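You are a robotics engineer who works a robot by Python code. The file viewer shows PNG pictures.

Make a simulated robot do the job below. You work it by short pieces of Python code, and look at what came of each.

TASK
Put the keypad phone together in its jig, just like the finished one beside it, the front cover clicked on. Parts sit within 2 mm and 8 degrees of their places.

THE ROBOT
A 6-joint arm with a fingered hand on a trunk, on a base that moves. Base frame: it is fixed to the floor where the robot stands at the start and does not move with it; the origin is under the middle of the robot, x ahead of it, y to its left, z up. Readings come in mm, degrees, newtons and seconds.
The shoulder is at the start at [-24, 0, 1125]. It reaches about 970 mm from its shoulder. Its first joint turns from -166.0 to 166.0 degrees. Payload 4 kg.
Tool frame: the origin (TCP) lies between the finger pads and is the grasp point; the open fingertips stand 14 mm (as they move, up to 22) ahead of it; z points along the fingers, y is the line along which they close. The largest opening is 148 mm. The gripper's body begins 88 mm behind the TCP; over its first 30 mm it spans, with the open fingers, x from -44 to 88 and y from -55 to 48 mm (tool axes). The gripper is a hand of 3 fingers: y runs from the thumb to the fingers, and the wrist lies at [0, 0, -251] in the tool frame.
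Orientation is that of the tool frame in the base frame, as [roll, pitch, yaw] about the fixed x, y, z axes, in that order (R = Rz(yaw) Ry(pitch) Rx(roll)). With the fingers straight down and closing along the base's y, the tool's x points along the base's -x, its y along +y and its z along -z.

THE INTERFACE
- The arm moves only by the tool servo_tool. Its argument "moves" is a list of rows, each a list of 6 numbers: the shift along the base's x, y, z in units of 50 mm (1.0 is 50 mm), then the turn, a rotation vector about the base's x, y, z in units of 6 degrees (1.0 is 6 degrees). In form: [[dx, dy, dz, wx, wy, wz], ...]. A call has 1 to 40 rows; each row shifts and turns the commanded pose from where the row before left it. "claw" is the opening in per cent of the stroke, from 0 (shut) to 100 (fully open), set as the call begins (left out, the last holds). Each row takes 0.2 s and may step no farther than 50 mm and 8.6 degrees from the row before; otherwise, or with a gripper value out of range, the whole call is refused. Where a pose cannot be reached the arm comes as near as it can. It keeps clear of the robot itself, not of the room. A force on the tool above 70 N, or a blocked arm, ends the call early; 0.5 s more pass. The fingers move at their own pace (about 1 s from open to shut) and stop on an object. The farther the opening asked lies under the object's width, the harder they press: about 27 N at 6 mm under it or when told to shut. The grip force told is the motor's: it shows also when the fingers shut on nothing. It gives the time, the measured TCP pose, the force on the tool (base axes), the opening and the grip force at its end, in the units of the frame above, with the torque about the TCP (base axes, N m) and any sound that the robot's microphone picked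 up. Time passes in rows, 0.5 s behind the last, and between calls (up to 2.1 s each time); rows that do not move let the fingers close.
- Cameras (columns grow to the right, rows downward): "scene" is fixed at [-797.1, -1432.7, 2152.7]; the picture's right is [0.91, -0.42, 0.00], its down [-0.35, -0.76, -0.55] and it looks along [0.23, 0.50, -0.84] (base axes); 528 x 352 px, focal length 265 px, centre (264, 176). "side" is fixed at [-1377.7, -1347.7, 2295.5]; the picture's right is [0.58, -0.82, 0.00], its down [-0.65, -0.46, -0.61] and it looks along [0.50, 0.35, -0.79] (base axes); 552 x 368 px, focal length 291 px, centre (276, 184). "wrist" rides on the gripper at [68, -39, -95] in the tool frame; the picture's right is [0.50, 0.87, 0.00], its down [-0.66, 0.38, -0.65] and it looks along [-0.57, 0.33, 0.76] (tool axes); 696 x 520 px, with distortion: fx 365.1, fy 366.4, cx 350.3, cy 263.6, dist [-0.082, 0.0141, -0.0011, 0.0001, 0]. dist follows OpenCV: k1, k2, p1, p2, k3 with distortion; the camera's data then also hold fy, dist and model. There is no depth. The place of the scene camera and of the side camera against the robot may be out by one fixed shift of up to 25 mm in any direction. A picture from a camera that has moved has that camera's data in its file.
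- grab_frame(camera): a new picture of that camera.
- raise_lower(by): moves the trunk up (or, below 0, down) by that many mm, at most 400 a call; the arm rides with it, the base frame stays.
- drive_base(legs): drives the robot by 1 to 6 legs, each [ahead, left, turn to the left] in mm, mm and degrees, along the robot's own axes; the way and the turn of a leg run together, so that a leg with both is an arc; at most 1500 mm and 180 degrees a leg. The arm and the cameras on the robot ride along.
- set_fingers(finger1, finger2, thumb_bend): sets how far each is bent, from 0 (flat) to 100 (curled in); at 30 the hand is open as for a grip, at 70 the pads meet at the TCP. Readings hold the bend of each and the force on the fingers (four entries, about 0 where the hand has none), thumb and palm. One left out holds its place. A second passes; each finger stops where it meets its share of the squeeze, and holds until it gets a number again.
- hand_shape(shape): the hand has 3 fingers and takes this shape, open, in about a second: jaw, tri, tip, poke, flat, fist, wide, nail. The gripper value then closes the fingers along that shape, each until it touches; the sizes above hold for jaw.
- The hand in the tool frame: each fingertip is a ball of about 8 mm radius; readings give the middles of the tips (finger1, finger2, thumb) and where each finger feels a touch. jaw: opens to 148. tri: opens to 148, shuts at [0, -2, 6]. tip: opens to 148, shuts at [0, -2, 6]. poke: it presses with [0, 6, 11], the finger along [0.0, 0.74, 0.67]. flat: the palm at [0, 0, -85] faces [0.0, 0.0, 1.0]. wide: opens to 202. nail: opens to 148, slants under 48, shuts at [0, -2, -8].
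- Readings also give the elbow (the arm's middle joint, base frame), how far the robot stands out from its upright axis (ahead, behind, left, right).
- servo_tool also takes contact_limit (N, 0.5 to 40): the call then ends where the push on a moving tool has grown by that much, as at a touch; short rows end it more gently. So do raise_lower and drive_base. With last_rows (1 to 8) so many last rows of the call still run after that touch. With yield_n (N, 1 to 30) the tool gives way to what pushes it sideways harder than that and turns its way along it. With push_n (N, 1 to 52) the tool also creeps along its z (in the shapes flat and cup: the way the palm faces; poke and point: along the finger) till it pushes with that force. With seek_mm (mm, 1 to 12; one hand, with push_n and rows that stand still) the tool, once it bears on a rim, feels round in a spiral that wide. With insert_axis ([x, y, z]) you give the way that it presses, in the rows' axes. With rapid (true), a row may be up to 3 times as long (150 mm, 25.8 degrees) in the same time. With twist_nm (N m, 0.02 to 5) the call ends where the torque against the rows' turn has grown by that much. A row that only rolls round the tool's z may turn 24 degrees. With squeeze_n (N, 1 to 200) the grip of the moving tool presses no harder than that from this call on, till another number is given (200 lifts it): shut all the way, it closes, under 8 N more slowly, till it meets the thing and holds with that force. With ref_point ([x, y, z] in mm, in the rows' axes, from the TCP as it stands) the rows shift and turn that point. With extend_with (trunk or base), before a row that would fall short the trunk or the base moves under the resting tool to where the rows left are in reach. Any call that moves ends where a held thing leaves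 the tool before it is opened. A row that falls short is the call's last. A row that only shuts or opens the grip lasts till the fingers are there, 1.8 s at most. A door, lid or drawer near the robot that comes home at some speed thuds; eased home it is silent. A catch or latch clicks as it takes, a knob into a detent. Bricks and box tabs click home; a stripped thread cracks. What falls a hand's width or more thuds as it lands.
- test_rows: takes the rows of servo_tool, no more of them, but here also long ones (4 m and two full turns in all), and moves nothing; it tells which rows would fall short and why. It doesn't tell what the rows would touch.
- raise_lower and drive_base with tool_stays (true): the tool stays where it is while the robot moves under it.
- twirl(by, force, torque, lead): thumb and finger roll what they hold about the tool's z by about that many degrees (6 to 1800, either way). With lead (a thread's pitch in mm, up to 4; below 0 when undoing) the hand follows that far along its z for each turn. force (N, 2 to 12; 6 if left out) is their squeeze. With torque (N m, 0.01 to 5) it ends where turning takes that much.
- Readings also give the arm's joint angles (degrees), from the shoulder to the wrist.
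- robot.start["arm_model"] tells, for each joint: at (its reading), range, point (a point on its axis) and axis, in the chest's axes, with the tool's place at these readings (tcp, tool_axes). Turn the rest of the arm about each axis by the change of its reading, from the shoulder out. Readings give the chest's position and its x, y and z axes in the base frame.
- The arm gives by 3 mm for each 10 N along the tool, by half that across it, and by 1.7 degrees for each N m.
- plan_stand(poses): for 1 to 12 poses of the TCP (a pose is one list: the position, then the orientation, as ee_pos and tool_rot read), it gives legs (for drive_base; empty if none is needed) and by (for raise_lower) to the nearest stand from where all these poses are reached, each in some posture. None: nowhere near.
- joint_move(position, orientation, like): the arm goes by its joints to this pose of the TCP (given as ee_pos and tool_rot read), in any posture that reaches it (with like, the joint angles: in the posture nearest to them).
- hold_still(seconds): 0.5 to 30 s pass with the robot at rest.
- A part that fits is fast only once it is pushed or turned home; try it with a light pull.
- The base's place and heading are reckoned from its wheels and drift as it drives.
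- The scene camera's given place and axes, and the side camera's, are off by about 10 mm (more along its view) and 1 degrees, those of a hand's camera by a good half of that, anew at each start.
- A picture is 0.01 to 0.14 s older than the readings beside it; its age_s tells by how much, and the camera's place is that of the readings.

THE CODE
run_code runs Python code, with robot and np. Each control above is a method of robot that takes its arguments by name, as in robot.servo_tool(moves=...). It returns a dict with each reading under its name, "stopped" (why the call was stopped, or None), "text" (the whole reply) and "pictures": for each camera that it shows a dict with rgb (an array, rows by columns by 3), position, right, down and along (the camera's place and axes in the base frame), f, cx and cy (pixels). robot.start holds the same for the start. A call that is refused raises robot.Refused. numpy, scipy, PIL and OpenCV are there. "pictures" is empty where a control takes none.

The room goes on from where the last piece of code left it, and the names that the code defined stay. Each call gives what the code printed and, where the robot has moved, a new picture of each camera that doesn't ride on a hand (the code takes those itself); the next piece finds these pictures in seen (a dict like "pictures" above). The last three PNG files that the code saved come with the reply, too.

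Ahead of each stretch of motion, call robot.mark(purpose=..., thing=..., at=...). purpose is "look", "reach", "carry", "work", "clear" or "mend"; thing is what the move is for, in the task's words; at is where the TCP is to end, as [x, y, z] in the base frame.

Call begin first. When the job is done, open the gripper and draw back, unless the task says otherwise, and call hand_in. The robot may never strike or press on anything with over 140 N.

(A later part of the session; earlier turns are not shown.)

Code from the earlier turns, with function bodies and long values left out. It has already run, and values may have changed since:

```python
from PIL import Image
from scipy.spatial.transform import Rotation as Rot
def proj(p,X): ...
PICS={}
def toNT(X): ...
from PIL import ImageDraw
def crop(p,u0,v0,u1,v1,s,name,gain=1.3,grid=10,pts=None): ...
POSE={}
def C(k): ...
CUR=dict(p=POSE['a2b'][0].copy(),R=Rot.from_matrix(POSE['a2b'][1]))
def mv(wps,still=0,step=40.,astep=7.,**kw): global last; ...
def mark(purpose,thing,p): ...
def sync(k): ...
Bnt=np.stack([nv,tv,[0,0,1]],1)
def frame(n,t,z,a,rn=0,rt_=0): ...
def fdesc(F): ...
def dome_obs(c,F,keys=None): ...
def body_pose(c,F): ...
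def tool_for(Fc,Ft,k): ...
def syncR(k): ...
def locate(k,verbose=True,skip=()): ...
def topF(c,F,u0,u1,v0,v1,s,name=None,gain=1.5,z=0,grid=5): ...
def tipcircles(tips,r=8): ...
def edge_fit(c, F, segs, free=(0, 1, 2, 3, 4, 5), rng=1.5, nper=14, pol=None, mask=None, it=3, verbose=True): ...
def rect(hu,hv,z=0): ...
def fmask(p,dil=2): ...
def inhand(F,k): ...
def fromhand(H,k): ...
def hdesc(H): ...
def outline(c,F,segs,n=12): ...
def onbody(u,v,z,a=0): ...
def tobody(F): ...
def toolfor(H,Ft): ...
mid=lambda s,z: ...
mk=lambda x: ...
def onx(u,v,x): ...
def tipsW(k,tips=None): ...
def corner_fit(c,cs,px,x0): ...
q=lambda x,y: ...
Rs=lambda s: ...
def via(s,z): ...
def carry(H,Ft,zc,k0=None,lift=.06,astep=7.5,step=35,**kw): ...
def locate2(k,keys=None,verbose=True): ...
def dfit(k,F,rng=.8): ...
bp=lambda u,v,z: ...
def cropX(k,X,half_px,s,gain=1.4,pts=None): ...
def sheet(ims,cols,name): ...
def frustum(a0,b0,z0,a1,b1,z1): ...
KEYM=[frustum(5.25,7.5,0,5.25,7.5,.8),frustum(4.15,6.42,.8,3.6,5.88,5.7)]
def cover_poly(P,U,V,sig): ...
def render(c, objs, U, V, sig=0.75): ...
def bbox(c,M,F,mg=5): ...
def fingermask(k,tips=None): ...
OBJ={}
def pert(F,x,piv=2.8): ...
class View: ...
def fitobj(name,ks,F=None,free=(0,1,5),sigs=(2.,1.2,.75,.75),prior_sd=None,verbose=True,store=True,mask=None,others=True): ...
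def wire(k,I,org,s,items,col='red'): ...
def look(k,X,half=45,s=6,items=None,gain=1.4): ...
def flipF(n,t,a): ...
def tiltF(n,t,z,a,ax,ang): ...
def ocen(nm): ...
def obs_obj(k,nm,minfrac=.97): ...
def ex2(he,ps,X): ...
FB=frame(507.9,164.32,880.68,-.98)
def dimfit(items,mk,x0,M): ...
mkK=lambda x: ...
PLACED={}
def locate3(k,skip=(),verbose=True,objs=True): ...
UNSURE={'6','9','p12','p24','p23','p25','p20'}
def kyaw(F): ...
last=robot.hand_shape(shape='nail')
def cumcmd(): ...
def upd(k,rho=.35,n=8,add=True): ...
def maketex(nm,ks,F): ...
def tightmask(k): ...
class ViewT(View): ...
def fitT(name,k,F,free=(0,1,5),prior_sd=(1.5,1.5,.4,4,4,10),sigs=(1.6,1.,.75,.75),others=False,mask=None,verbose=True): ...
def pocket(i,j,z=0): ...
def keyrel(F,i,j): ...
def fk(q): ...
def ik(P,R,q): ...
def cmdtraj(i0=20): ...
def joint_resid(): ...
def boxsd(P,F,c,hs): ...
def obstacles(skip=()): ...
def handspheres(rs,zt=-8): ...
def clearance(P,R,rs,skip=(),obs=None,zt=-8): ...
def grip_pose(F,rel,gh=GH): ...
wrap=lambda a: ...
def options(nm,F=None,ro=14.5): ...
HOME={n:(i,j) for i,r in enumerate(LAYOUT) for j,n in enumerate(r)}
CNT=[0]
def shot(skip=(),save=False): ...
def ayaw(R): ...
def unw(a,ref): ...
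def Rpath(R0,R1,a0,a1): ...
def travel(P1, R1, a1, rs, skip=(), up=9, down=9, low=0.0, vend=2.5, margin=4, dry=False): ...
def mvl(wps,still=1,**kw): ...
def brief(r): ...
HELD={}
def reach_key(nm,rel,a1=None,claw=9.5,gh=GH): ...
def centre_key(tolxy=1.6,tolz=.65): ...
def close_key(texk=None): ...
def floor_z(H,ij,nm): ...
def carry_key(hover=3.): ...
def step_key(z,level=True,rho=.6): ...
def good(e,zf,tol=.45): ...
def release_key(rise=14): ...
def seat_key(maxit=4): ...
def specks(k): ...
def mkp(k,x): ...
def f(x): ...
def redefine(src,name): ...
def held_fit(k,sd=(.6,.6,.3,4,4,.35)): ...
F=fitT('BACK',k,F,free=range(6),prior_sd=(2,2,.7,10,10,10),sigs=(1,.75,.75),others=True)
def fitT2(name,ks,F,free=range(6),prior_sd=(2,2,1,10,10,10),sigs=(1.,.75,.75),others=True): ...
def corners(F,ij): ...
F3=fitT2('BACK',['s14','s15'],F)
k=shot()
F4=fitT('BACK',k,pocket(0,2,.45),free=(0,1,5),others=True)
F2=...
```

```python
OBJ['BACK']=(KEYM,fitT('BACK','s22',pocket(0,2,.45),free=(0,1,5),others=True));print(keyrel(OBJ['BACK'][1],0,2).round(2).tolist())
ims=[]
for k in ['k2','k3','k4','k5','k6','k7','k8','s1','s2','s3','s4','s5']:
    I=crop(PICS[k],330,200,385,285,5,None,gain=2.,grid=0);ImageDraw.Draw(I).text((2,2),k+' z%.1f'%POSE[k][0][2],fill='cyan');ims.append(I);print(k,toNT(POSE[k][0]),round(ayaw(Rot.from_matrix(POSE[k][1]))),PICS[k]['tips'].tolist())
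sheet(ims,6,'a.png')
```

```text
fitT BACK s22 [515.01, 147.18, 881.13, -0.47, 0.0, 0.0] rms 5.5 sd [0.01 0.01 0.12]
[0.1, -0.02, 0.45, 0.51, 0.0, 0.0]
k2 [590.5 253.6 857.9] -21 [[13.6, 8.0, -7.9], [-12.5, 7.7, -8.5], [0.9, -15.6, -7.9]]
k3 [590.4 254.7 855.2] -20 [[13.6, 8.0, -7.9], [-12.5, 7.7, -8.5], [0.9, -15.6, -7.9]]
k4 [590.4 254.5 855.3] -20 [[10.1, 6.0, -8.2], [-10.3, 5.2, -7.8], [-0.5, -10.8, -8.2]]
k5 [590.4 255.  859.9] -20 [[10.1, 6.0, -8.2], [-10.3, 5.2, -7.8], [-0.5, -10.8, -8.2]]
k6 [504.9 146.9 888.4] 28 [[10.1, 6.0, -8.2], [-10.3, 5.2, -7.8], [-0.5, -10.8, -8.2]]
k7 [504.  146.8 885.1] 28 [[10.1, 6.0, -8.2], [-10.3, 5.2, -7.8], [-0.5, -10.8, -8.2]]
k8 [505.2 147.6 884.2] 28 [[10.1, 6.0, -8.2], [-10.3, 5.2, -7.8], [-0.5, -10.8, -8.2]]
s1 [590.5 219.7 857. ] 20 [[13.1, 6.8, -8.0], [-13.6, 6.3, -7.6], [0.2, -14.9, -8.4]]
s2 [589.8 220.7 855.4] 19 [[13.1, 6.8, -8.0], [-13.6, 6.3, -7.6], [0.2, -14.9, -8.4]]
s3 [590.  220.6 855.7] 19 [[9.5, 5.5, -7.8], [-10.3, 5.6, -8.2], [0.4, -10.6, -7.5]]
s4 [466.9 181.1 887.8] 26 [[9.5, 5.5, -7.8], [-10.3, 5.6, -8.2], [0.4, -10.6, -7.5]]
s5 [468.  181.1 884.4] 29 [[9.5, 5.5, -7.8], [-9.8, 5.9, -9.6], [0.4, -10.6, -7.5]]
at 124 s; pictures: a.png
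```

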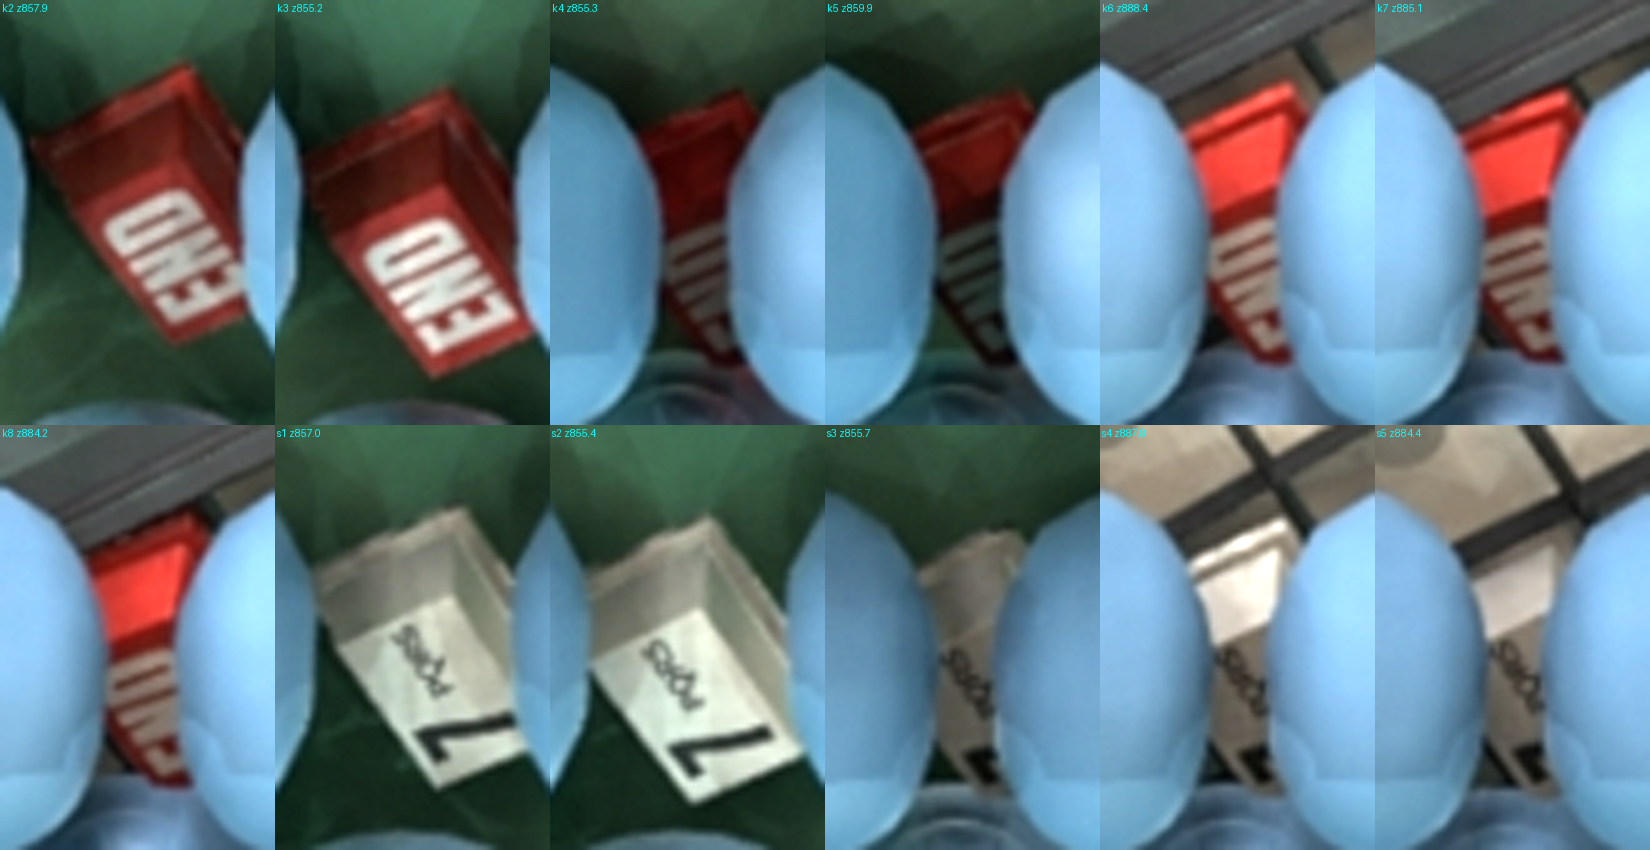

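```python
GH=3.1
def seat_key(maxit=3):
    zf=HELD['zf']
    for it in range(maxit):
        if good(HELD['e'],zf): break
        F,e=step_key(zf,level=HELD['e'][2]>1.9)
        if last['stopped']: break
    k=HELD['kl'];F=fromhand(HELD['H'],k);sheet([look(k,F[0],45,5,items=[],gain=1.8),look(k,F[0],45,5,items=[(KEYM,F)],gain=1.8)],2,'c1.png')
    return good(HELD['e'],zf) and not last['stopped']
def floor_z(H,ij,nm):
    ob=[o for o in obstacles([nm]) if o[0] in PLACED]
    for z in np.arange(.7,5,.2):
        P,R=toolfor(H,pocket(*ij,z))
        if not ob or min(clearance(P,R,r,obs=ob)[0] for r in (11.3,13))>-.25: break
    return z
def show_reach():
    k=HELD['k'];F=OBJ[HELD['nm']][1];sheet([look(k,F[0],60,5,items=[],gain=1.6),look(k,F[0],60,5,items=[(KEYM,F)],gain=1.6)],2,'c1.png')
    P,R=grip_pose(F,HELD['rel'],HELD['gh']);print('to go',toNT(P-POSE[k][0]),'height',round(POSE[k][0][2]-F[0][2],2))
k=reach_key('2',-150,a1=-133.5,gh=GH);show_reach()
```

```text
t 128.3  ee [705.2 136.  863.8] F [-0.2, 0.3, 0.4] gap 14.4 ff [0.0, 0.0, 0.0] tips [[12.4, 7.8, -8.1], [-13.4, 7.7, -7.9], [-1.1, -15.6, -8.9]] touch None j6 45.5 
loc s23 [705.05 135.9  862.43] d [-0.33  0.13 -0.53] sd [0.19 0.12 0.22] 10 bad ['p04', 'p05', '4']
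resid [-1.21  0.96 -1.15]
2 [707.88, 135.77, 860.4, 14.74, 0.0, 0.0] rms 5.7 sd [0.02 0.01 0.2 ] 1
tips in key frame [[12.0, 0.7, 10.0], [-10.0, -12.8, 9.9], [-11.8, 13.5, 11.0]]
to go [ 0.7 -0.7  1.1] height 2.03
at 128 s; pictures: scene, side, c1.png
```

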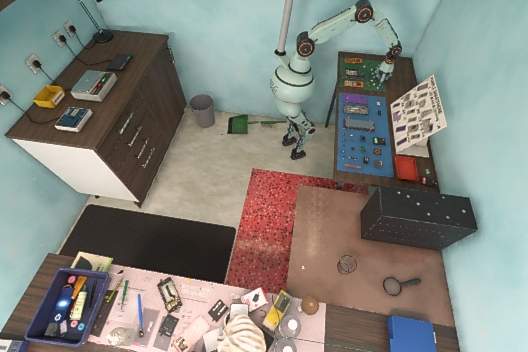

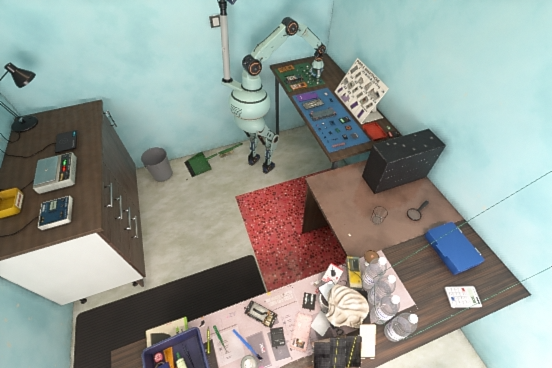

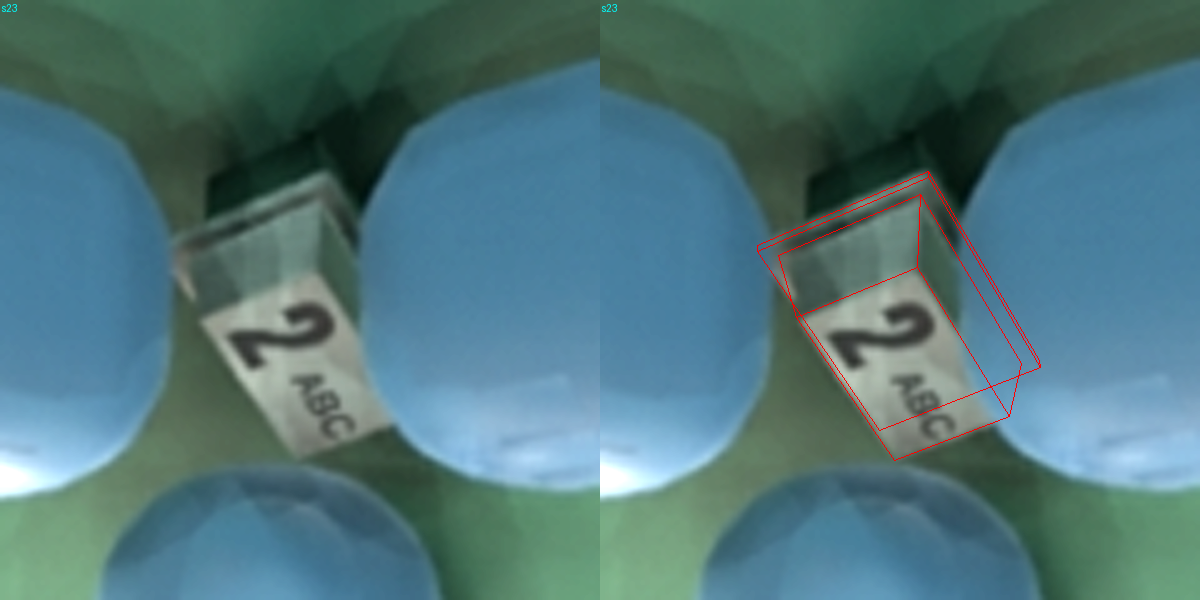

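```python
centre_key(tolz=.6);print('height',POSE[HELD['k']][0][2]-OBJ['2'][1][0][2])
if 2.4<POSE[HELD['k']][0][2]-OBJ['2'][1][0][2]<3.7: close_key()
```

```text
off [ 0.7 -0.7  0.9] -1.8
t 128.8  ee [706.  135.3 864. ] F [0.8, -0.3, -0.2] gap 14.4 ff [0.0, 0.1, 0.0] tips [[12.4, 7.8, -8.1], [-13.4, 7.7, -7.9], [-1.1, -15.6, -8.9]] touch None j6 48.2 
loc s24 [706.28 136.11 863.78] d [0.48 0.42 0.1 ] sd [0.22 0.13 0.23] 10 bad ['p02', 'p04', 'p05', '4', 'OK']
resid [-0.32  1.44 -0.38]
2 [707.94, 135.76, 860.4, 14.59, 0.0, 0.0] rms 5.6 sd [0.02 0.02 0.26] 1
off [-0.5 -0.9 -0.5] 0.0
height 3.378848964505437
t 130.2  ee [706.  135.1 864.3] F [0.11, -0.23, 0.69] gap 6.0 ff [1.6, 1.8, 0.9] tips [[10.1, 4.9, -8.5], [-10.4, 6.0, -8.4], [0.1, -10.9, -7.6]] touch [[4.8, 3.7, 0.2], [-4.0, 5.3, 0.4], [2.1, -5.4, -1.2]] j6 48.2 
loc s25 [706.25 135.89 864.08] d [0.48 0.37 0.1 ] sd [0.22 0.13 0.24] 10 bad ['p02', 'p04', 'p05', '4', 'OK']
fitT 2 s25 [708.89, 136.45, 860.4, 12.64, 0.0, 0.0] rms 4.7 sd [0.02 0.01 0.21]
fitT 2 s25 [709.39, 137.04, 861.28, 15.29, -0.67, -1.12] rms 4.5 sd [0.03 0.05 0.07 0.29 0.81 0.36]
in hand [2.3, 1.45, 3.67, 148.09, -0.08, 0.44]
at 130 s; pictures: scene, side, c1.png
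```

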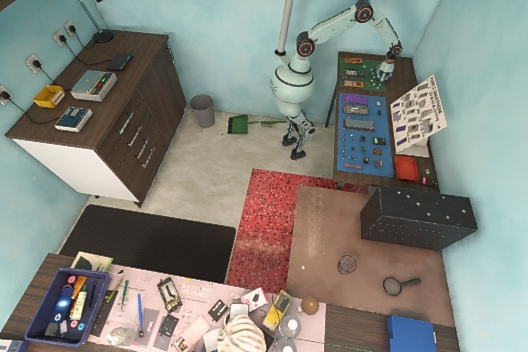

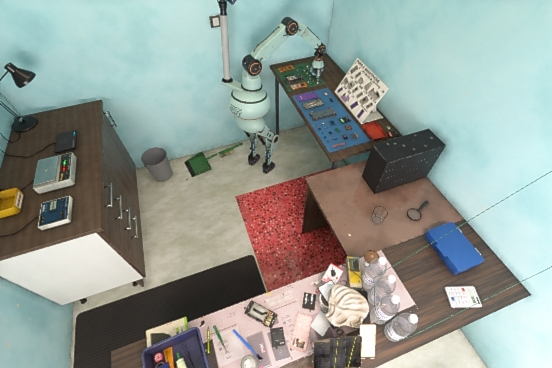

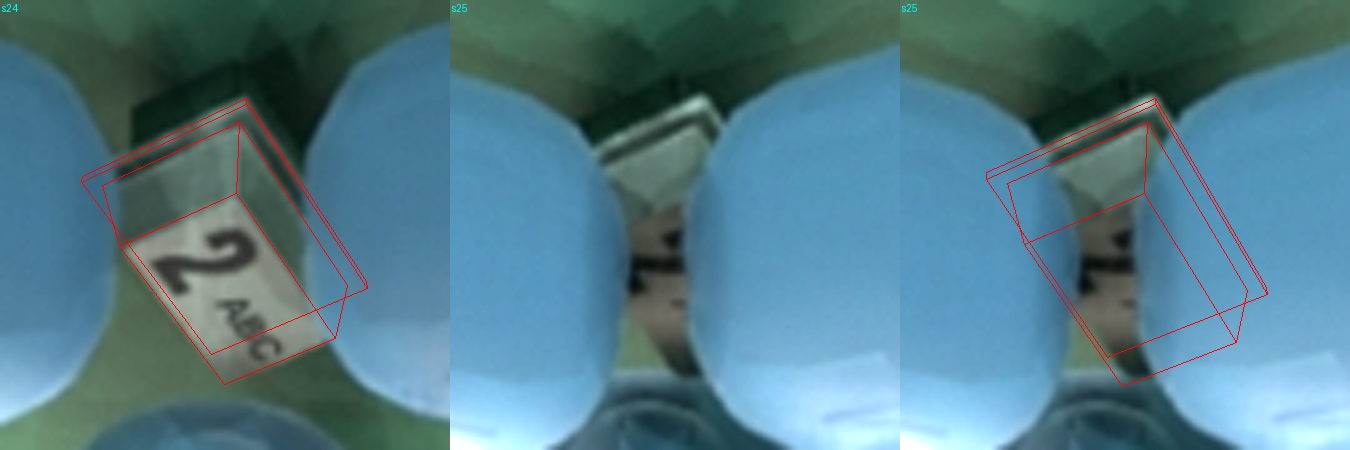

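```python
def warn6():
    k=HELD['kl'];F=fitT(HELD['nm'],k,fromhand(HELD['H'],k),free=range(6),prior_sd=(.5,.5,.3,5,5,3),sigs=(1,.75),verbose=False);print('free fit in hand',hdesc(inhand(F,k)))
k=carry_key(3);warn6()
```

```text
t 132.9  ee [487.6 165.  888.7] F [-0.2, -0.1, 0.0] gap 6.5 ff [1.3, 1.2, 1.3] tips [[10.1, 4.9, -8.5], [-9.3, 4.9, -8.5], [0.1, -10.9, -7.6]] touch [[6.2, 1.5, 0.2], [-4.2, 5.0, 0.3], [2.4, -5.4, -1.5]] j6 67.1 
loc s26 [487.5  165.06 888.03] d [-0.36 -0.16 -0.57] sd [0.05 0.08 0.14] 13 bad ['speck1', 'tick8', 'tick9', 'tick10', 'J52']
resid [-0.1   0.72  0.48]
key vs pocket [-0.03, 0.69, 3.66, -0.14, 0.49, 0.19] in hand [2.47, 1.18, 3.67, 148.17, -0.08, 0.44]
floor 0.7
free fit in hand [2.52, 0.94, 3.34, 147.58, -2.01, -1.82]
at 133 s; pictures: scene, side, c1.png
```

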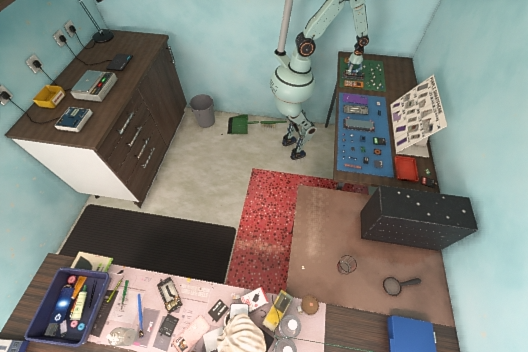

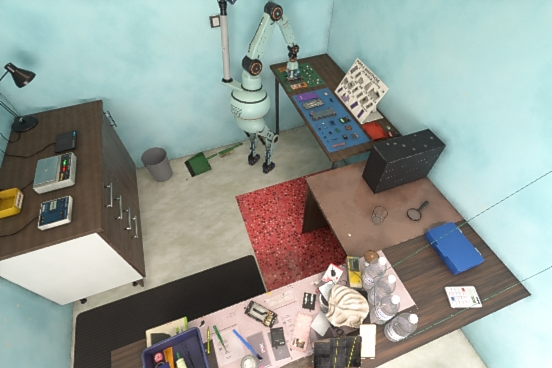

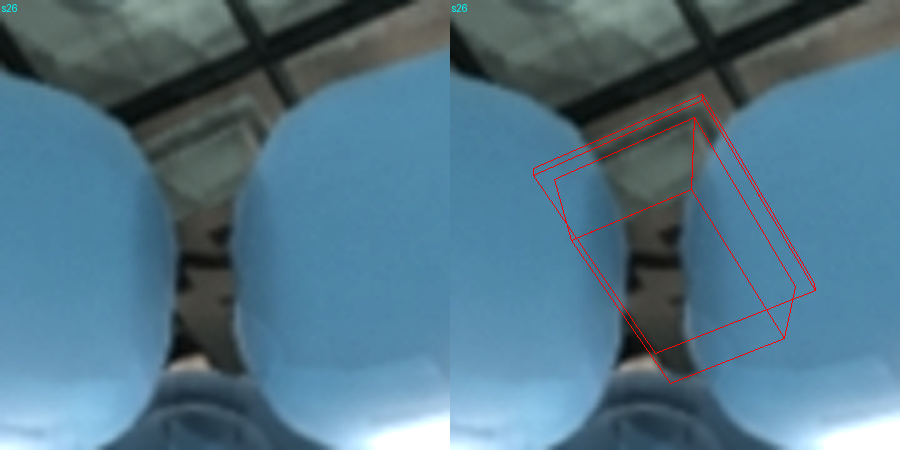

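```python
ok=seat_key(2);print(ok);warn6()
```

```text
t 133.7  ee [487.7 165.9 885.7] F [0.5, 0.7, 0.0] gap 6.5 ff [1.4, 1.1, 1.3] tips [[10.1, 4.9, -8.5], [-9.3, 4.9, -8.5], [0.1, -10.9, -7.6]] touch [[6.5, 2.2, 0.1], [-3.3, 5.2, -0.1], [2.3, -5.8, -0.6]] j6 68.5 
loc s27 [487.38 164.86 885.08] d [-1.17 -0.94  0.02] sd [0.07 0.08 0.14] 13 bad ['speck1', 'tick8', 'tick9', 'tick10', 'J52']
resid [-0.13  0.71  0.34]
key vs pocket [0.01, 0.33, 0.71, 0.01, -0.01, 0.11] in hand [2.52, 1.37, 3.67, 148.38, -0.08, 0.44]
True
free fit in hand [3.31, 1.38, 3.4, 151.39, 0.76, 5.6]
at 134 s; pictures: scene, side, c1.png
```

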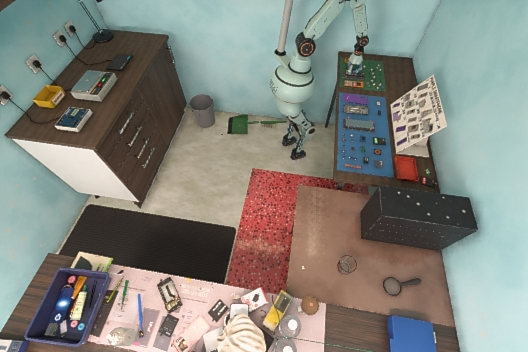

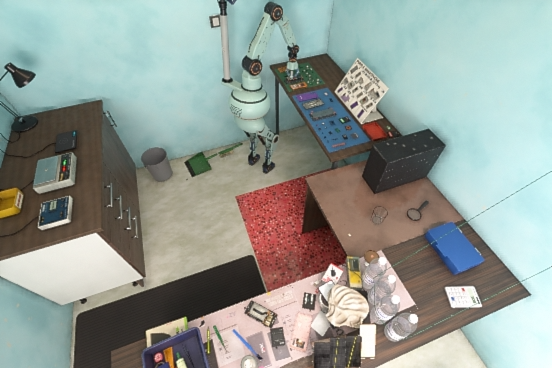

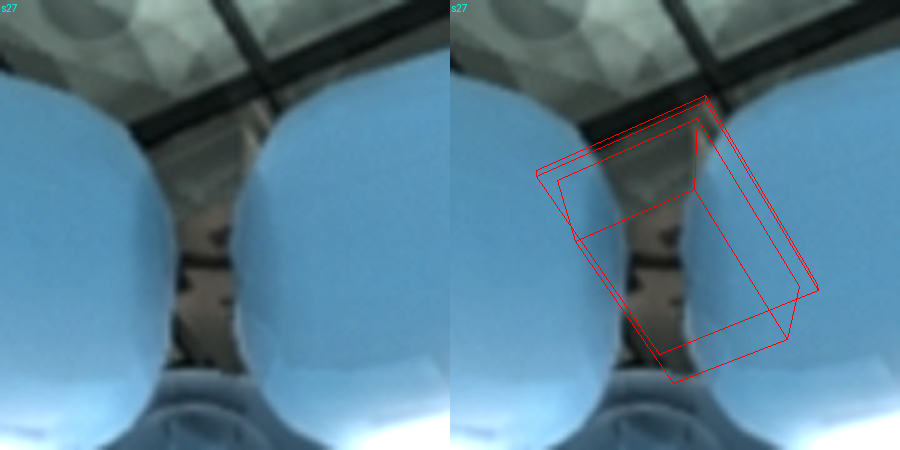

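```python
def release_key(rise=12):
    nm=HELD['nm'];ij=HOME[nm];mark('clear',nm+' key',CUR['p']+[0,0,rise])
    mv([],still=2,claw=9.5)
    mv([(CUR['p']+[0,0,4],CUR['R'],5),(CUR['p']+[0,0,rise],CUR['R'],8)],still=0)
    PLACED[nm]=ij;k=shot();upd(k)
    OBJ[nm]=(KEYM,pocket(*ij,.45))
    F=fitT(nm,k,OBJ[nm][1],free=range(6),prior_sd=(1,1,.5,6,6,5),others=True,verbose=False)
    F3=fitT(nm,k,OBJ[nm][1],free=(0,1,5),others=True,verbose=False);OBJ[nm]=(KEYM,F3);UNSURE.discard(nm)
    print('SEAT',nm,keyrel(F,*ij).round(2).tolist(),'flat fit',keyrel(F3,*ij).round(2).tolist()[:4])
    sheet([look(k,F[0],55,5,items=[],gain=1.5),look(k,F[0],55,5,items=[(KEYM,F3)],gain=1.5)],2,'c2.png')
release_key()
k='s%d'%CNT[0];Image.fromarray(np.clip(PICS[k]['rgb']*1.4,0,255).astype(np.uint8)).resize((1392,1040),Image.BICUBIC).save('a.png')
```

```text
t 134.6  ee [487.8 166.  885.6] F [0.1, 0.09, 0.04] gap 12.9 ff [0.0, 0.1, 0.1] tips [[13.1, 7.1, -7.8], [-12.3, 7.3, -7.9], [-0.3, -14.8, -7.9]] touch None j6 68.5 
t 135.4  ee [485.4 165.8 897.1] F [-0.6, 0.7, 0.3] gap 12.9 ff [0.0, 0.0, 0.0] tips [[13.1, 7.1, -7.8], [-12.3, 7.3, -7.9], [-0.3, -14.8, -7.9]] touch None j6 68.8 
loc s28 [486.14 164.93 897.04] d [-0.01 -1.48  0.12] sd [0.05 0.09 0.14] 13 bad ['speck1', 'J10', 'J32']
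resid [-1.17  0.59  0.32]
SEAT 2 [0.38, 0.66, 1.13, 2.44, -0.62, -2.21] flat fit [0.01, 0.34, 0.45, 2.24]
at 135 s; pictures: scene, side, c2.png, a.png
```

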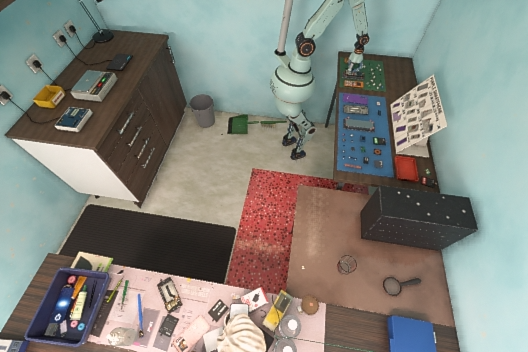

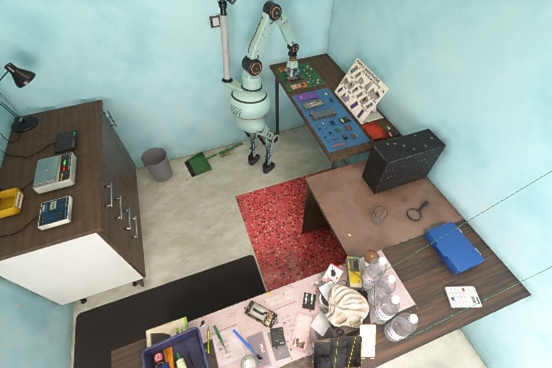

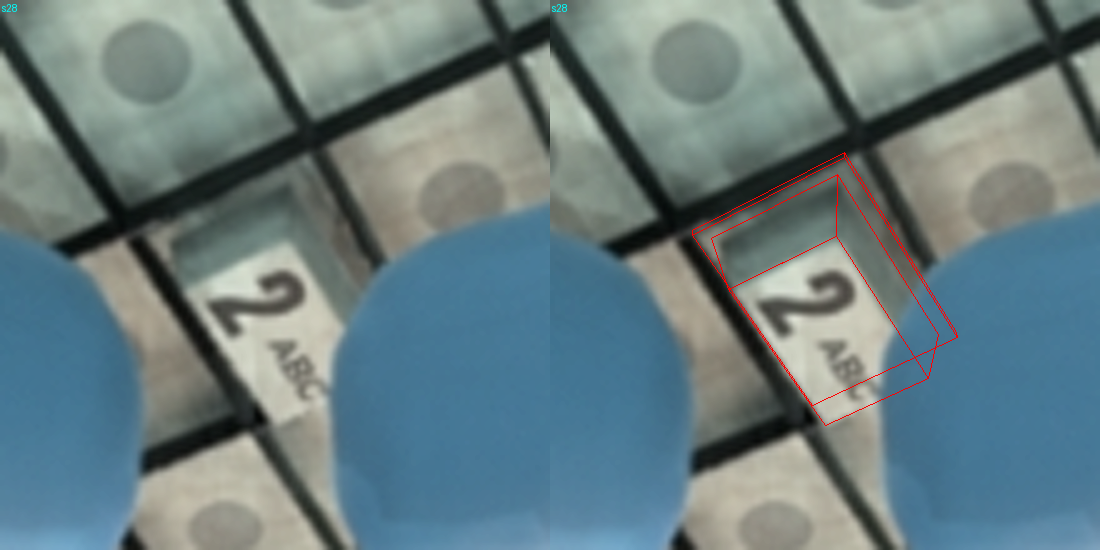

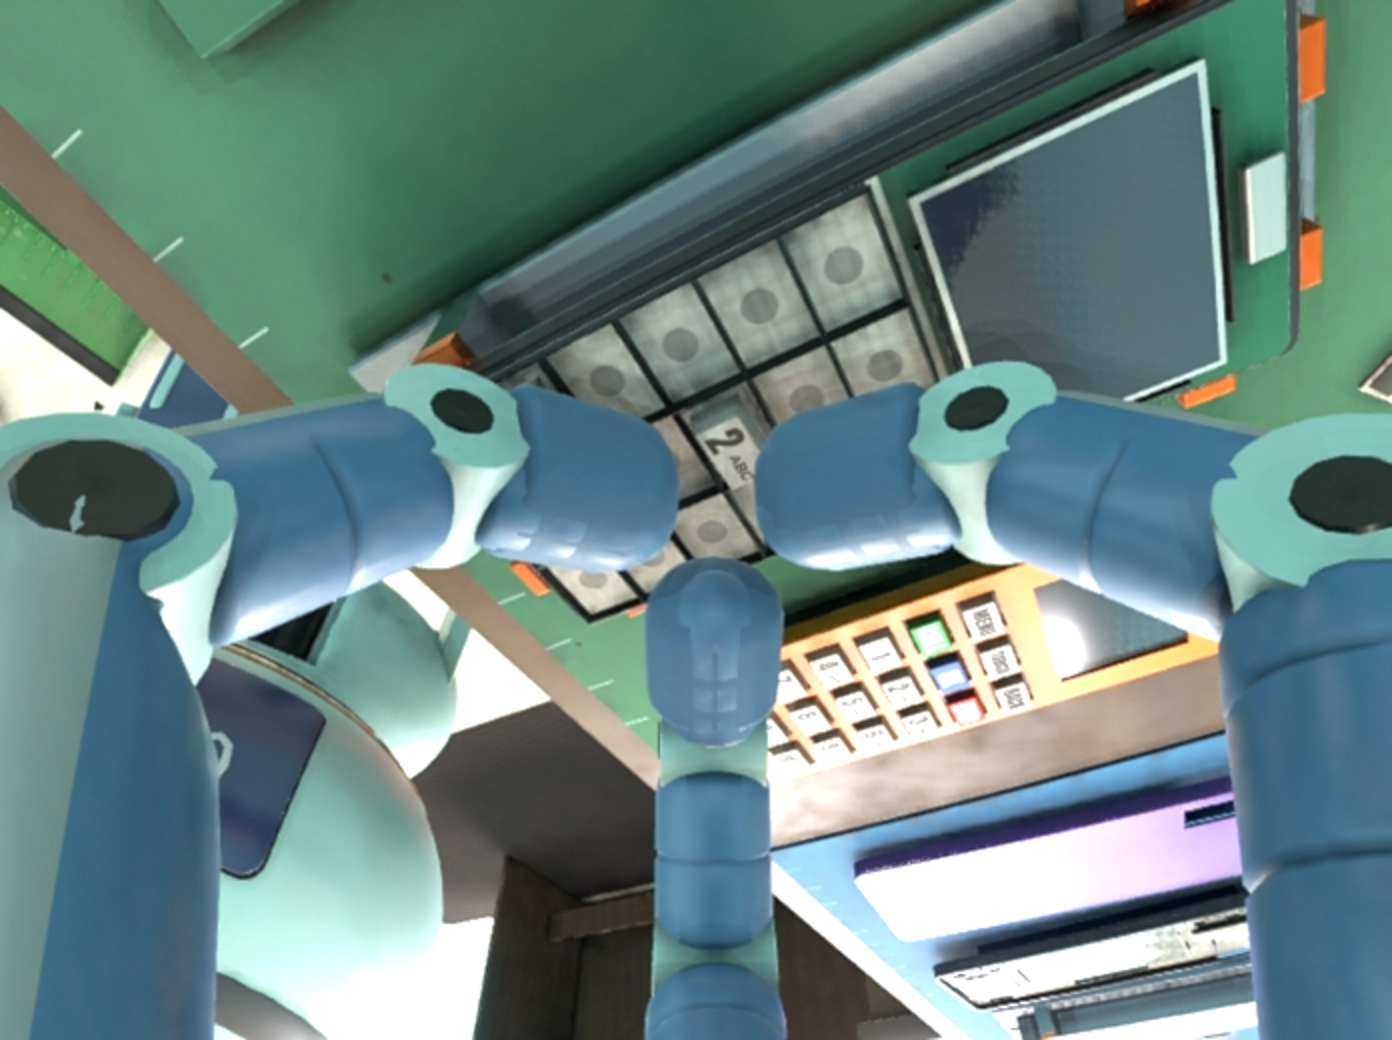

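```python
Image.fromarray(np.clip(PICS['s24']['rgb']*1.4,0,255).astype(np.uint8)).resize((1392,1040),Image.BICUBIC).save('a.png')
def plan_img(n0,n1,t0,t1,s,extra=(),name=None):
    I=Image.new('RGB',(int((t1-t0)*s),int((n1-n0)*s)),(30,70,40));d=ImageDraw.Draw(I)
    px=lambda X:tuple(((t1-(Bnt.T@X)[1])*s,(n1-(Bnt.T@X)[0])*s))
    for nm,(M,F) in OBJ.items():
        for part in M:
            W=F[0]+part@F[1].T
            for q in (W[:4],W[4:]): d.polygon([px(x) for x in q],outline='white' if M is KEYM else 'lime')
        d.text(px(F[0]),nm,fill='yellow')
        if M is KEYM: d.line([px(F[0]),px(F[0]+F[1][:,0]*5)],fill='red')
    for X,r,col in extra:
        x,y=px(X);d.ellipse([x-r*s,y-r*s,x+r*s,y+r*s],outline=col)
    for n in range(int(np.ceil(n0/10)*10),int(n1),10): d.text((0,(n1-n)*s-5),str(n),fill='cyan')
    for t in range(int(np.ceil(t0/10)*10),int(t1),10): d.text(((t1-t)*s-8,0),str(t),fill='cyan')
    if name: I.save(name)
    return I
plan_img(590,725,40,275,6,name='b.png')
```

```text
at 135 s; pictures: a.png, b.png
```

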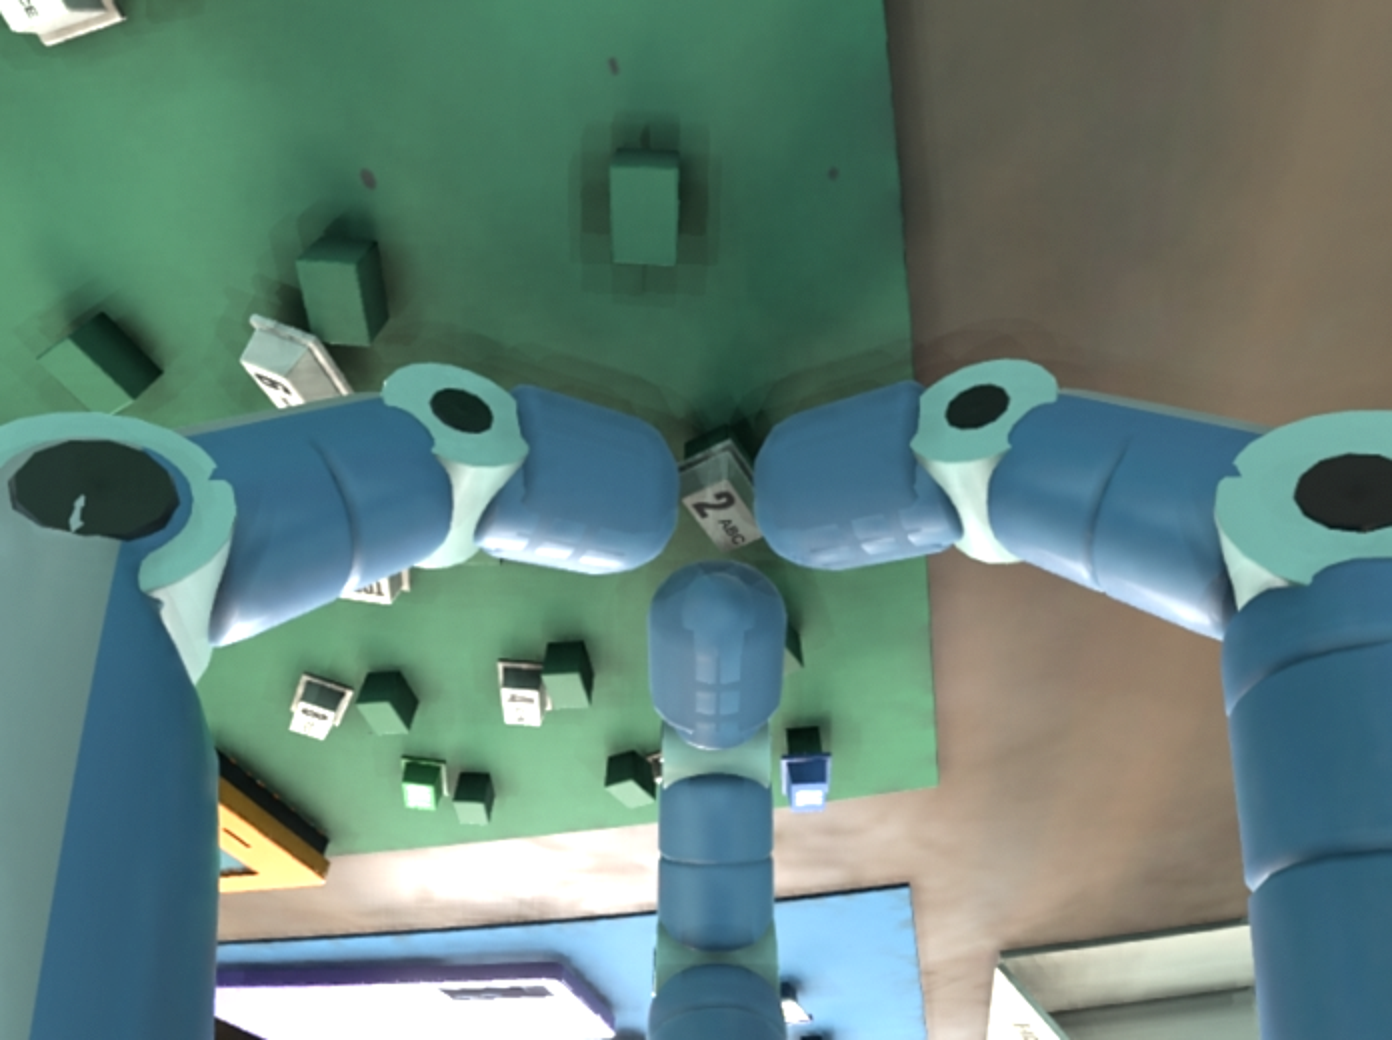

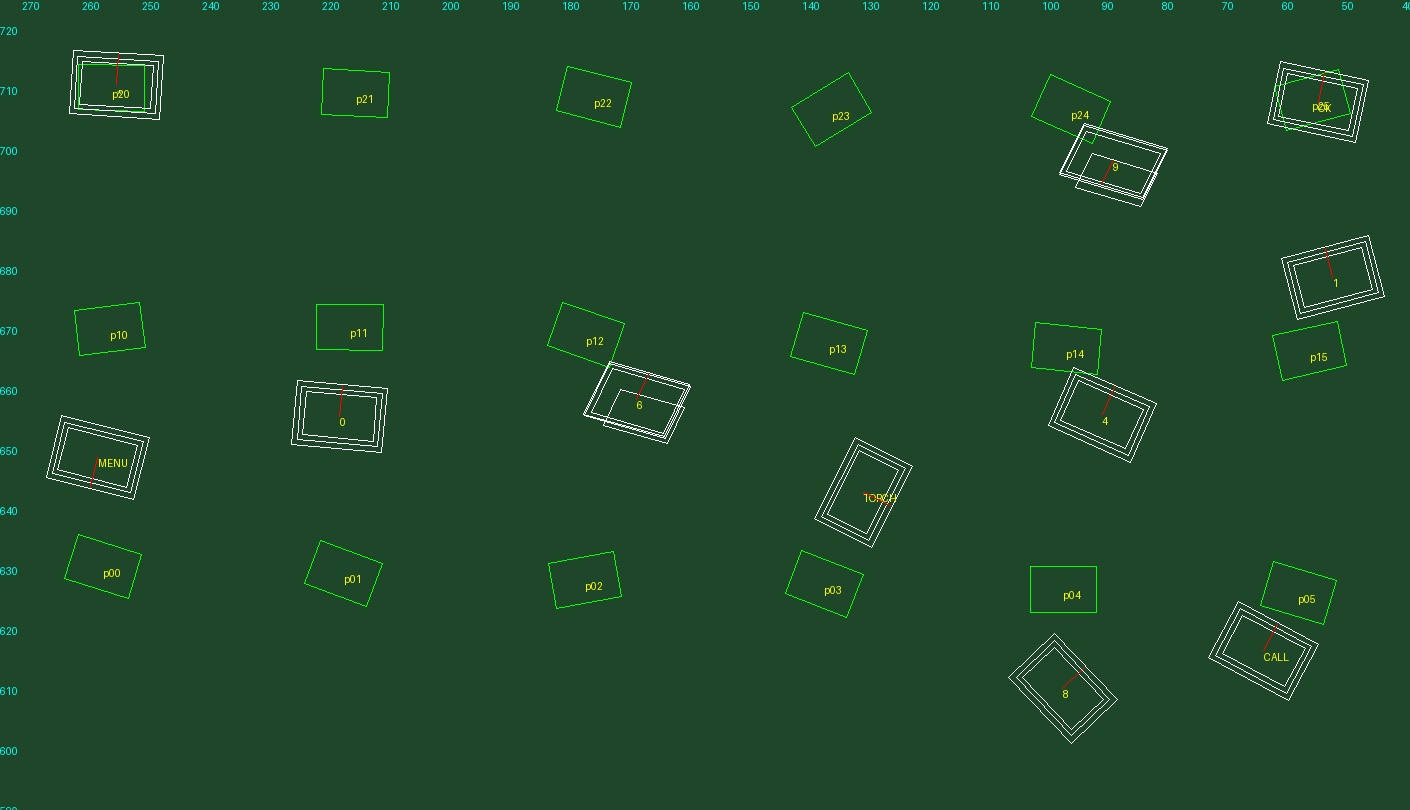

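```python
import time
cand=['a1','a2','b1','b3','b6','d1','e1','e8','g1','k1','k2','k6','s1','s4','s7','s10','s14','s15','s22','s23','s24']
cand=[k for k in cand if k in POSE]
def views(nm,ks,maxd=300,minfrac=.8):
    out=[]
    for k in ks:
        F=OBJ[nm][1];c=C(k);d=np.linalg.norm(F[0]-c['position'])
        if d>maxd or (F[0]-c['position'])@c['along']<30: continue
        uv=proj(c,F[0])[0]
        if not(12<uv[0]<684 and 12<uv[1]<508): continue
        v=View(k,nm,F)
        if v.ok and v.frac>minfrac: out.append((k,int(d)))
    return out
VW={nm:views(nm,cand) for nm in OBJ if nm not in PLACED}
for nm,v in VW.items(): print(nm,v)
```

```text
p00 [('b1', 248), ('e8', 126), ('g1', 231), ('k6', 258), ('s4', 261), ('s15', 241), ('s22', 246)]
p01 [('b1', 248), ('b3', 222), ('b6', 244), ('e1', 153), ('k1', 139), ('k2', 136), ('k6', 233), ('s1', 126), ('s4', 243), ('s15', 225), ('s22', 229)]
p02 [('b1', 253), ('b3', 212), ('b6', 234), ('e1', 159), ('g1', 197), ('k6', 213), ('s10', 189), ('s15', 214), ('s22', 219), ('s23', 129), ('s24', 132)]
p03 [('b3', 209), ('b6', 232), ('g1', 190), ('k1', 169), ('s1', 119), ('s4', 225)]
p04 [('b3', 214), ('k6', 193), ('s10', 214), ('s14', 219), ('s15', 216), ('s22', 220), ('s23', 164), ('s24', 167)]
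p05 [('g1', 201), ('s10', 236), ('s14', 240), ('s15', 227), ('s22', 231), ('s23', 191), ('s24', 193)]
p10 [('b1', 280), ('d1', 152), ('k6', 283), ('s1', 171), ('s4', 291), ('s15', 272), ('s22', 275)]
p11 [('b1', 281), ('b3', 255), ('b6', 274), ('g1', 240), ('k1', 172), ('k2', 169), ('k6', 262), ('s1', 155), ('s15', 258), ('s22', 262)]
p12 [('b1', 286), ('b3', 246), ('b6', 266), ('e1', 182), ('g1', 228), ('k1', 180), ('k2', 178), ('s14', 227), ('s15', 249), ('s22', 253), ('s23', 105), ('s24', 107)]
p13 [('b1', 296), ('b3', 244), ('b6', 263), ('g1', 221)]
p14 [('b3', 248), ('b6', 267), ('s10', 244), ('s14', 247), ('s15', 250), ('s22', 254), ('s23', 146), ('s24', 148)]
p15 [('g1', 231), ('s10', 264), ('s14', 267), ('s15', 261), ('s22', 264), ('s23', 177), ('s24', 178)]
p20 [('e1', 208), ('k1', 206), ('s1', 201)]
p21 [('b3', 289), ('g1', 271), ('k1', 206), ('k2', 203), ('k6', 292), ('s1', 186), ('s15', 292), ('s22', 295)]
p22 [('b3', 281), ('b6', 298), ('g1', 260), ('k1', 213), ('k2', 211), ('s15', 285), ('s23', 94), ('s24', 95)]
p23 [('b3', 278), ('b6', 295), ('g1', 254), ('k6', 265)]
p24 [('b3', 283), ('b6', 299), ('g1', 256), ('s10', 275), ('s14', 278), ('s15', 286), ('s22', 288)]
p25 [('s10', 295), ('s14', 297), ('s15', 297), ('s22', 299), ('s24', 170)]
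5 [('b1', 229), ('b3', 235), ('b6', 256), ('g1', 236), ('s1', 158), ('s4', 258)]
# [('k1', 219), ('k2', 215), ('s1', 235), ('s7', 90)]
3 [('e1', 203), ('g1', 290), ('s1', 205)]
1 [('g1', 242), ('s10', 274), ('s14', 277), ('s15', 272), ('s22', 275)]
4 [('b3', 240), ('b6', 259), ('s10', 238), ('s14', 242), ('s15', 242), ('s22', 245), ('s23', 154), ('s24', 156)]
0 [('b1', 269), ('b3', 243), ('b6', 263), ('k1', 159), ('k2', 156), ('k6', 251), ('s1', 144), ('s15', 246), ('s22', 250)]
TORCH [('b3', 223), ('b6', 244), ('g1', 201), ('k1', 183), ('s10', 212), ('s14', 216)]
CALL [('g1', 193), ('s10', 226), ('s14', 231), ('s15', 218), ('s22', 222), ('s23', 192), ('s24', 194)]
8 [('k6', 180), ('s10', 203), ('s14', 208), ('s15', 203), ('s22', 207), ('s23', 174), ('s24', 176)]
MENU [('b1', 260), ('d1', 137), ('g1', 241), ('k6', 267), ('s1', 155), ('s4', 273), ('s15', 253), ('s22', 257)]
* [('b3', 299), ('e1', 203), ('k1', 203), ('s1', 198)]
OK [('s10', 292), ('s14', 294), ('s15', 294), ('s22', 296), ('s24', 167)]
6 [('b1', 276), ('b3', 233), ('b6', 253), ('e1', 173), ('g1', 214), ('s4', 252), ('s23', 108)]
9 [('b3', 274), ('b6', 291), ('s10', 269), ('s14', 272), ('s15', 277), ('s22', 280)]
at 135 s; pictures: none, as the robot has not moved
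```

```python
t0=time.time();OLD={n:OBJ[n][1] for n in VW}
names=[n for n in VW if toNT(OBJ[n][1][0])[1]<235]
for rnd in range(2):
    for nm in names:
        ks=[k for k,d in VW[nm] if rnd or k not in('s23','s24')]
        if len(ks)<2: continue
        fitobj(nm,ks,free=range(6) if nm in('6','9') else (0,1,5),sigs=(1.2,.75,.75),verbose=False)
    for k in ('s23','s24'): locate3(k,skip=['2'])
for nm in names: print(nm,fdesc(OBJ[nm][1]),(np.array(fdesc(OBJ[nm][1]))-fdesc(OLD[nm])).round(1).tolist())
print(time.time()-t0)
ims=[]
for nm,ks in (('6',['s23','e1','g1','b3']),('9',['s10','s22','b3','s14']),('TORCH',['k1','g1','s10','b3']),('8',['s23','k6','s22','s10']),('1',['g1','s10','s22','s15'])):
    for k in ks: ims.append(look(k,OBJ[nm][1][0],24 if k not in('s23',) or nm!='6' else 48,6 if k not in('s23',) or nm!='6' else 3,gain=1.3))
sheet(ims,4,'a.png')
```

```text
loc s23 [705.14 135.75 862.43] d [-0.33 -0.05 -0.53] sd [0.17 0.11 0.21] 10 bad ['p04', '4']
loc s24 [706.38 135.94 863.71] d [0.47 0.22 0.03] sd [0.18 0.12 0.2 ] 10 bad ['p04', 'p05', '4']
loc s23 [705.19 135.77 862.4 ] d [-0.27 -0.06 -0.56] sd [0.16 0.1  0.2 ] 10 bad []
loc s24 [706.28 135.89 863.61] d [ 0.37  0.24 -0.07] sd [0.15 0.11 0.18] 10 bad []
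p01 [629.67, 217.54, 852.4, -22.02, 0.0, 0.0] [0.2, -0.2, 0.0, -1.6, 0.0, 0.0]
p02 [628.99, 177.18, 852.4, 10.41, 0.0, 0.0] [0.6, -0.4, 0.0, -0.1, 0.0, 0.0]
p03 [628.14, 137.63, 852.4, -22.16, 0.0, 0.0] [0.5, 0.0, 0.0, -0.7, 0.0, 0.0]
p04 [627.72, 97.86, 852.4, -11.82, 0.0, 0.0] [1.0, 0.1, 0.0, -11.9, 0.0, 0.0]
p05 [627.05, 57.97, 852.4, -17.4, 0.0, 0.0] [0.9, -0.6, 0.0, -0.7, 0.0, 0.0]
p11 [669.33, 216.48, 852.4, 2.88, 0.0, 0.0] [-1.1, -0.2, 0.0, 2.9, 0.0, 0.0]
p12 [669.22, 176.53, 852.4, -17.43, 0.0, 0.0] [-0.0, -0.8, 0.0, 1.9, 0.0, 0.0]
p13 [668.42, 136.47, 852.4, -18.83, 0.0, 0.0] [0.7, -0.4, 0.0, -2.5, 0.0, 0.0]
p14 [667.39, 96.73, 852.4, -10.63, 0.0, 0.0] [0.5, -0.5, 0.0, -4.8, 0.0, 0.0]
p15 [666.67, 56.72, 852.4, 10.98, 0.0, 0.0] [0.1, -0.0, 0.0, -1.4, 0.0, 0.0]
p21 [709.48, 215.85, 852.4, -4.88, 0.0, 0.0] [0.0, 0.1, 0.0, -1.8, 0.0, 0.0]
p22 [708.88, 175.71, 852.4, -18.74, 0.0, 0.0] [0.0, -0.3, 0.0, -4.3, 0.0, 0.0]
p23 [708.08, 136.18, 852.4, 24.7, 0.0, 0.0] [1.4, -0.2, 0.0, -6.4, 0.0, 0.0]
p24 [707.05, 96.36, 852.4, -11.77, 0.0, 0.0] [0.2, -0.1, 0.0, 12.4, 0.0, 0.0]
p25 [706.7, 56.13, 852.4, -9.42, 0.0, 0.0] [-1.6, -0.1, 0.0, -24.5, 0.0, 0.0]
1 [678.32, 53.2, 852.4, 12.67, 0.0, 0.0] [-0.5, 0.4, 0.0, -2.1, 0.0, 0.0]
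4 [655.65, 91.44, 852.4, -22.22, 0.0, 0.0] [-0.2, 0.1, 0.0, 1.7, 0.0, 0.0]
0 [655.85, 218.29, 852.4, -5.23, 0.0, 0.0] [0.3, -0.1, 0.0, -0.2, 0.0, 0.0]
TORCH [643.09, 131.13, 852.4, -117.65, 0.0, 0.0] [0.1, 0.0, 0.0, -0.9, 0.0, 0.0]
CALL [616.53, 64.3, 852.4, -24.78, 0.0, 0.0] [0.0, -0.1, 0.0, 3.4, 0.0, 0.0]
8 [610.04, 97.64, 852.4, -46.82, 0.0, 0.0] [-0.2, -0.2, 0.0, -0.4, 0.0, 0.0]
OK [706.66, 55.46, 860.4, -10.68, 0.0, 0.0] [-1.3, 0.1, 0.0, 1.3, 0.0, 0.0]
6 [659.0, 168.9, 857.9, -23.9, 12.85, -29.88] [0.5, 0.0, -0.5, 0.2, 0.8, 0.8]
9 [699.49, 89.12, 856.89, 156.62, 3.21, -36.05] [1.2, -0.3, -0.9, -0.2, -2.0, -0.5]
78.02590346336365
at 135 s; pictures: a.png
```

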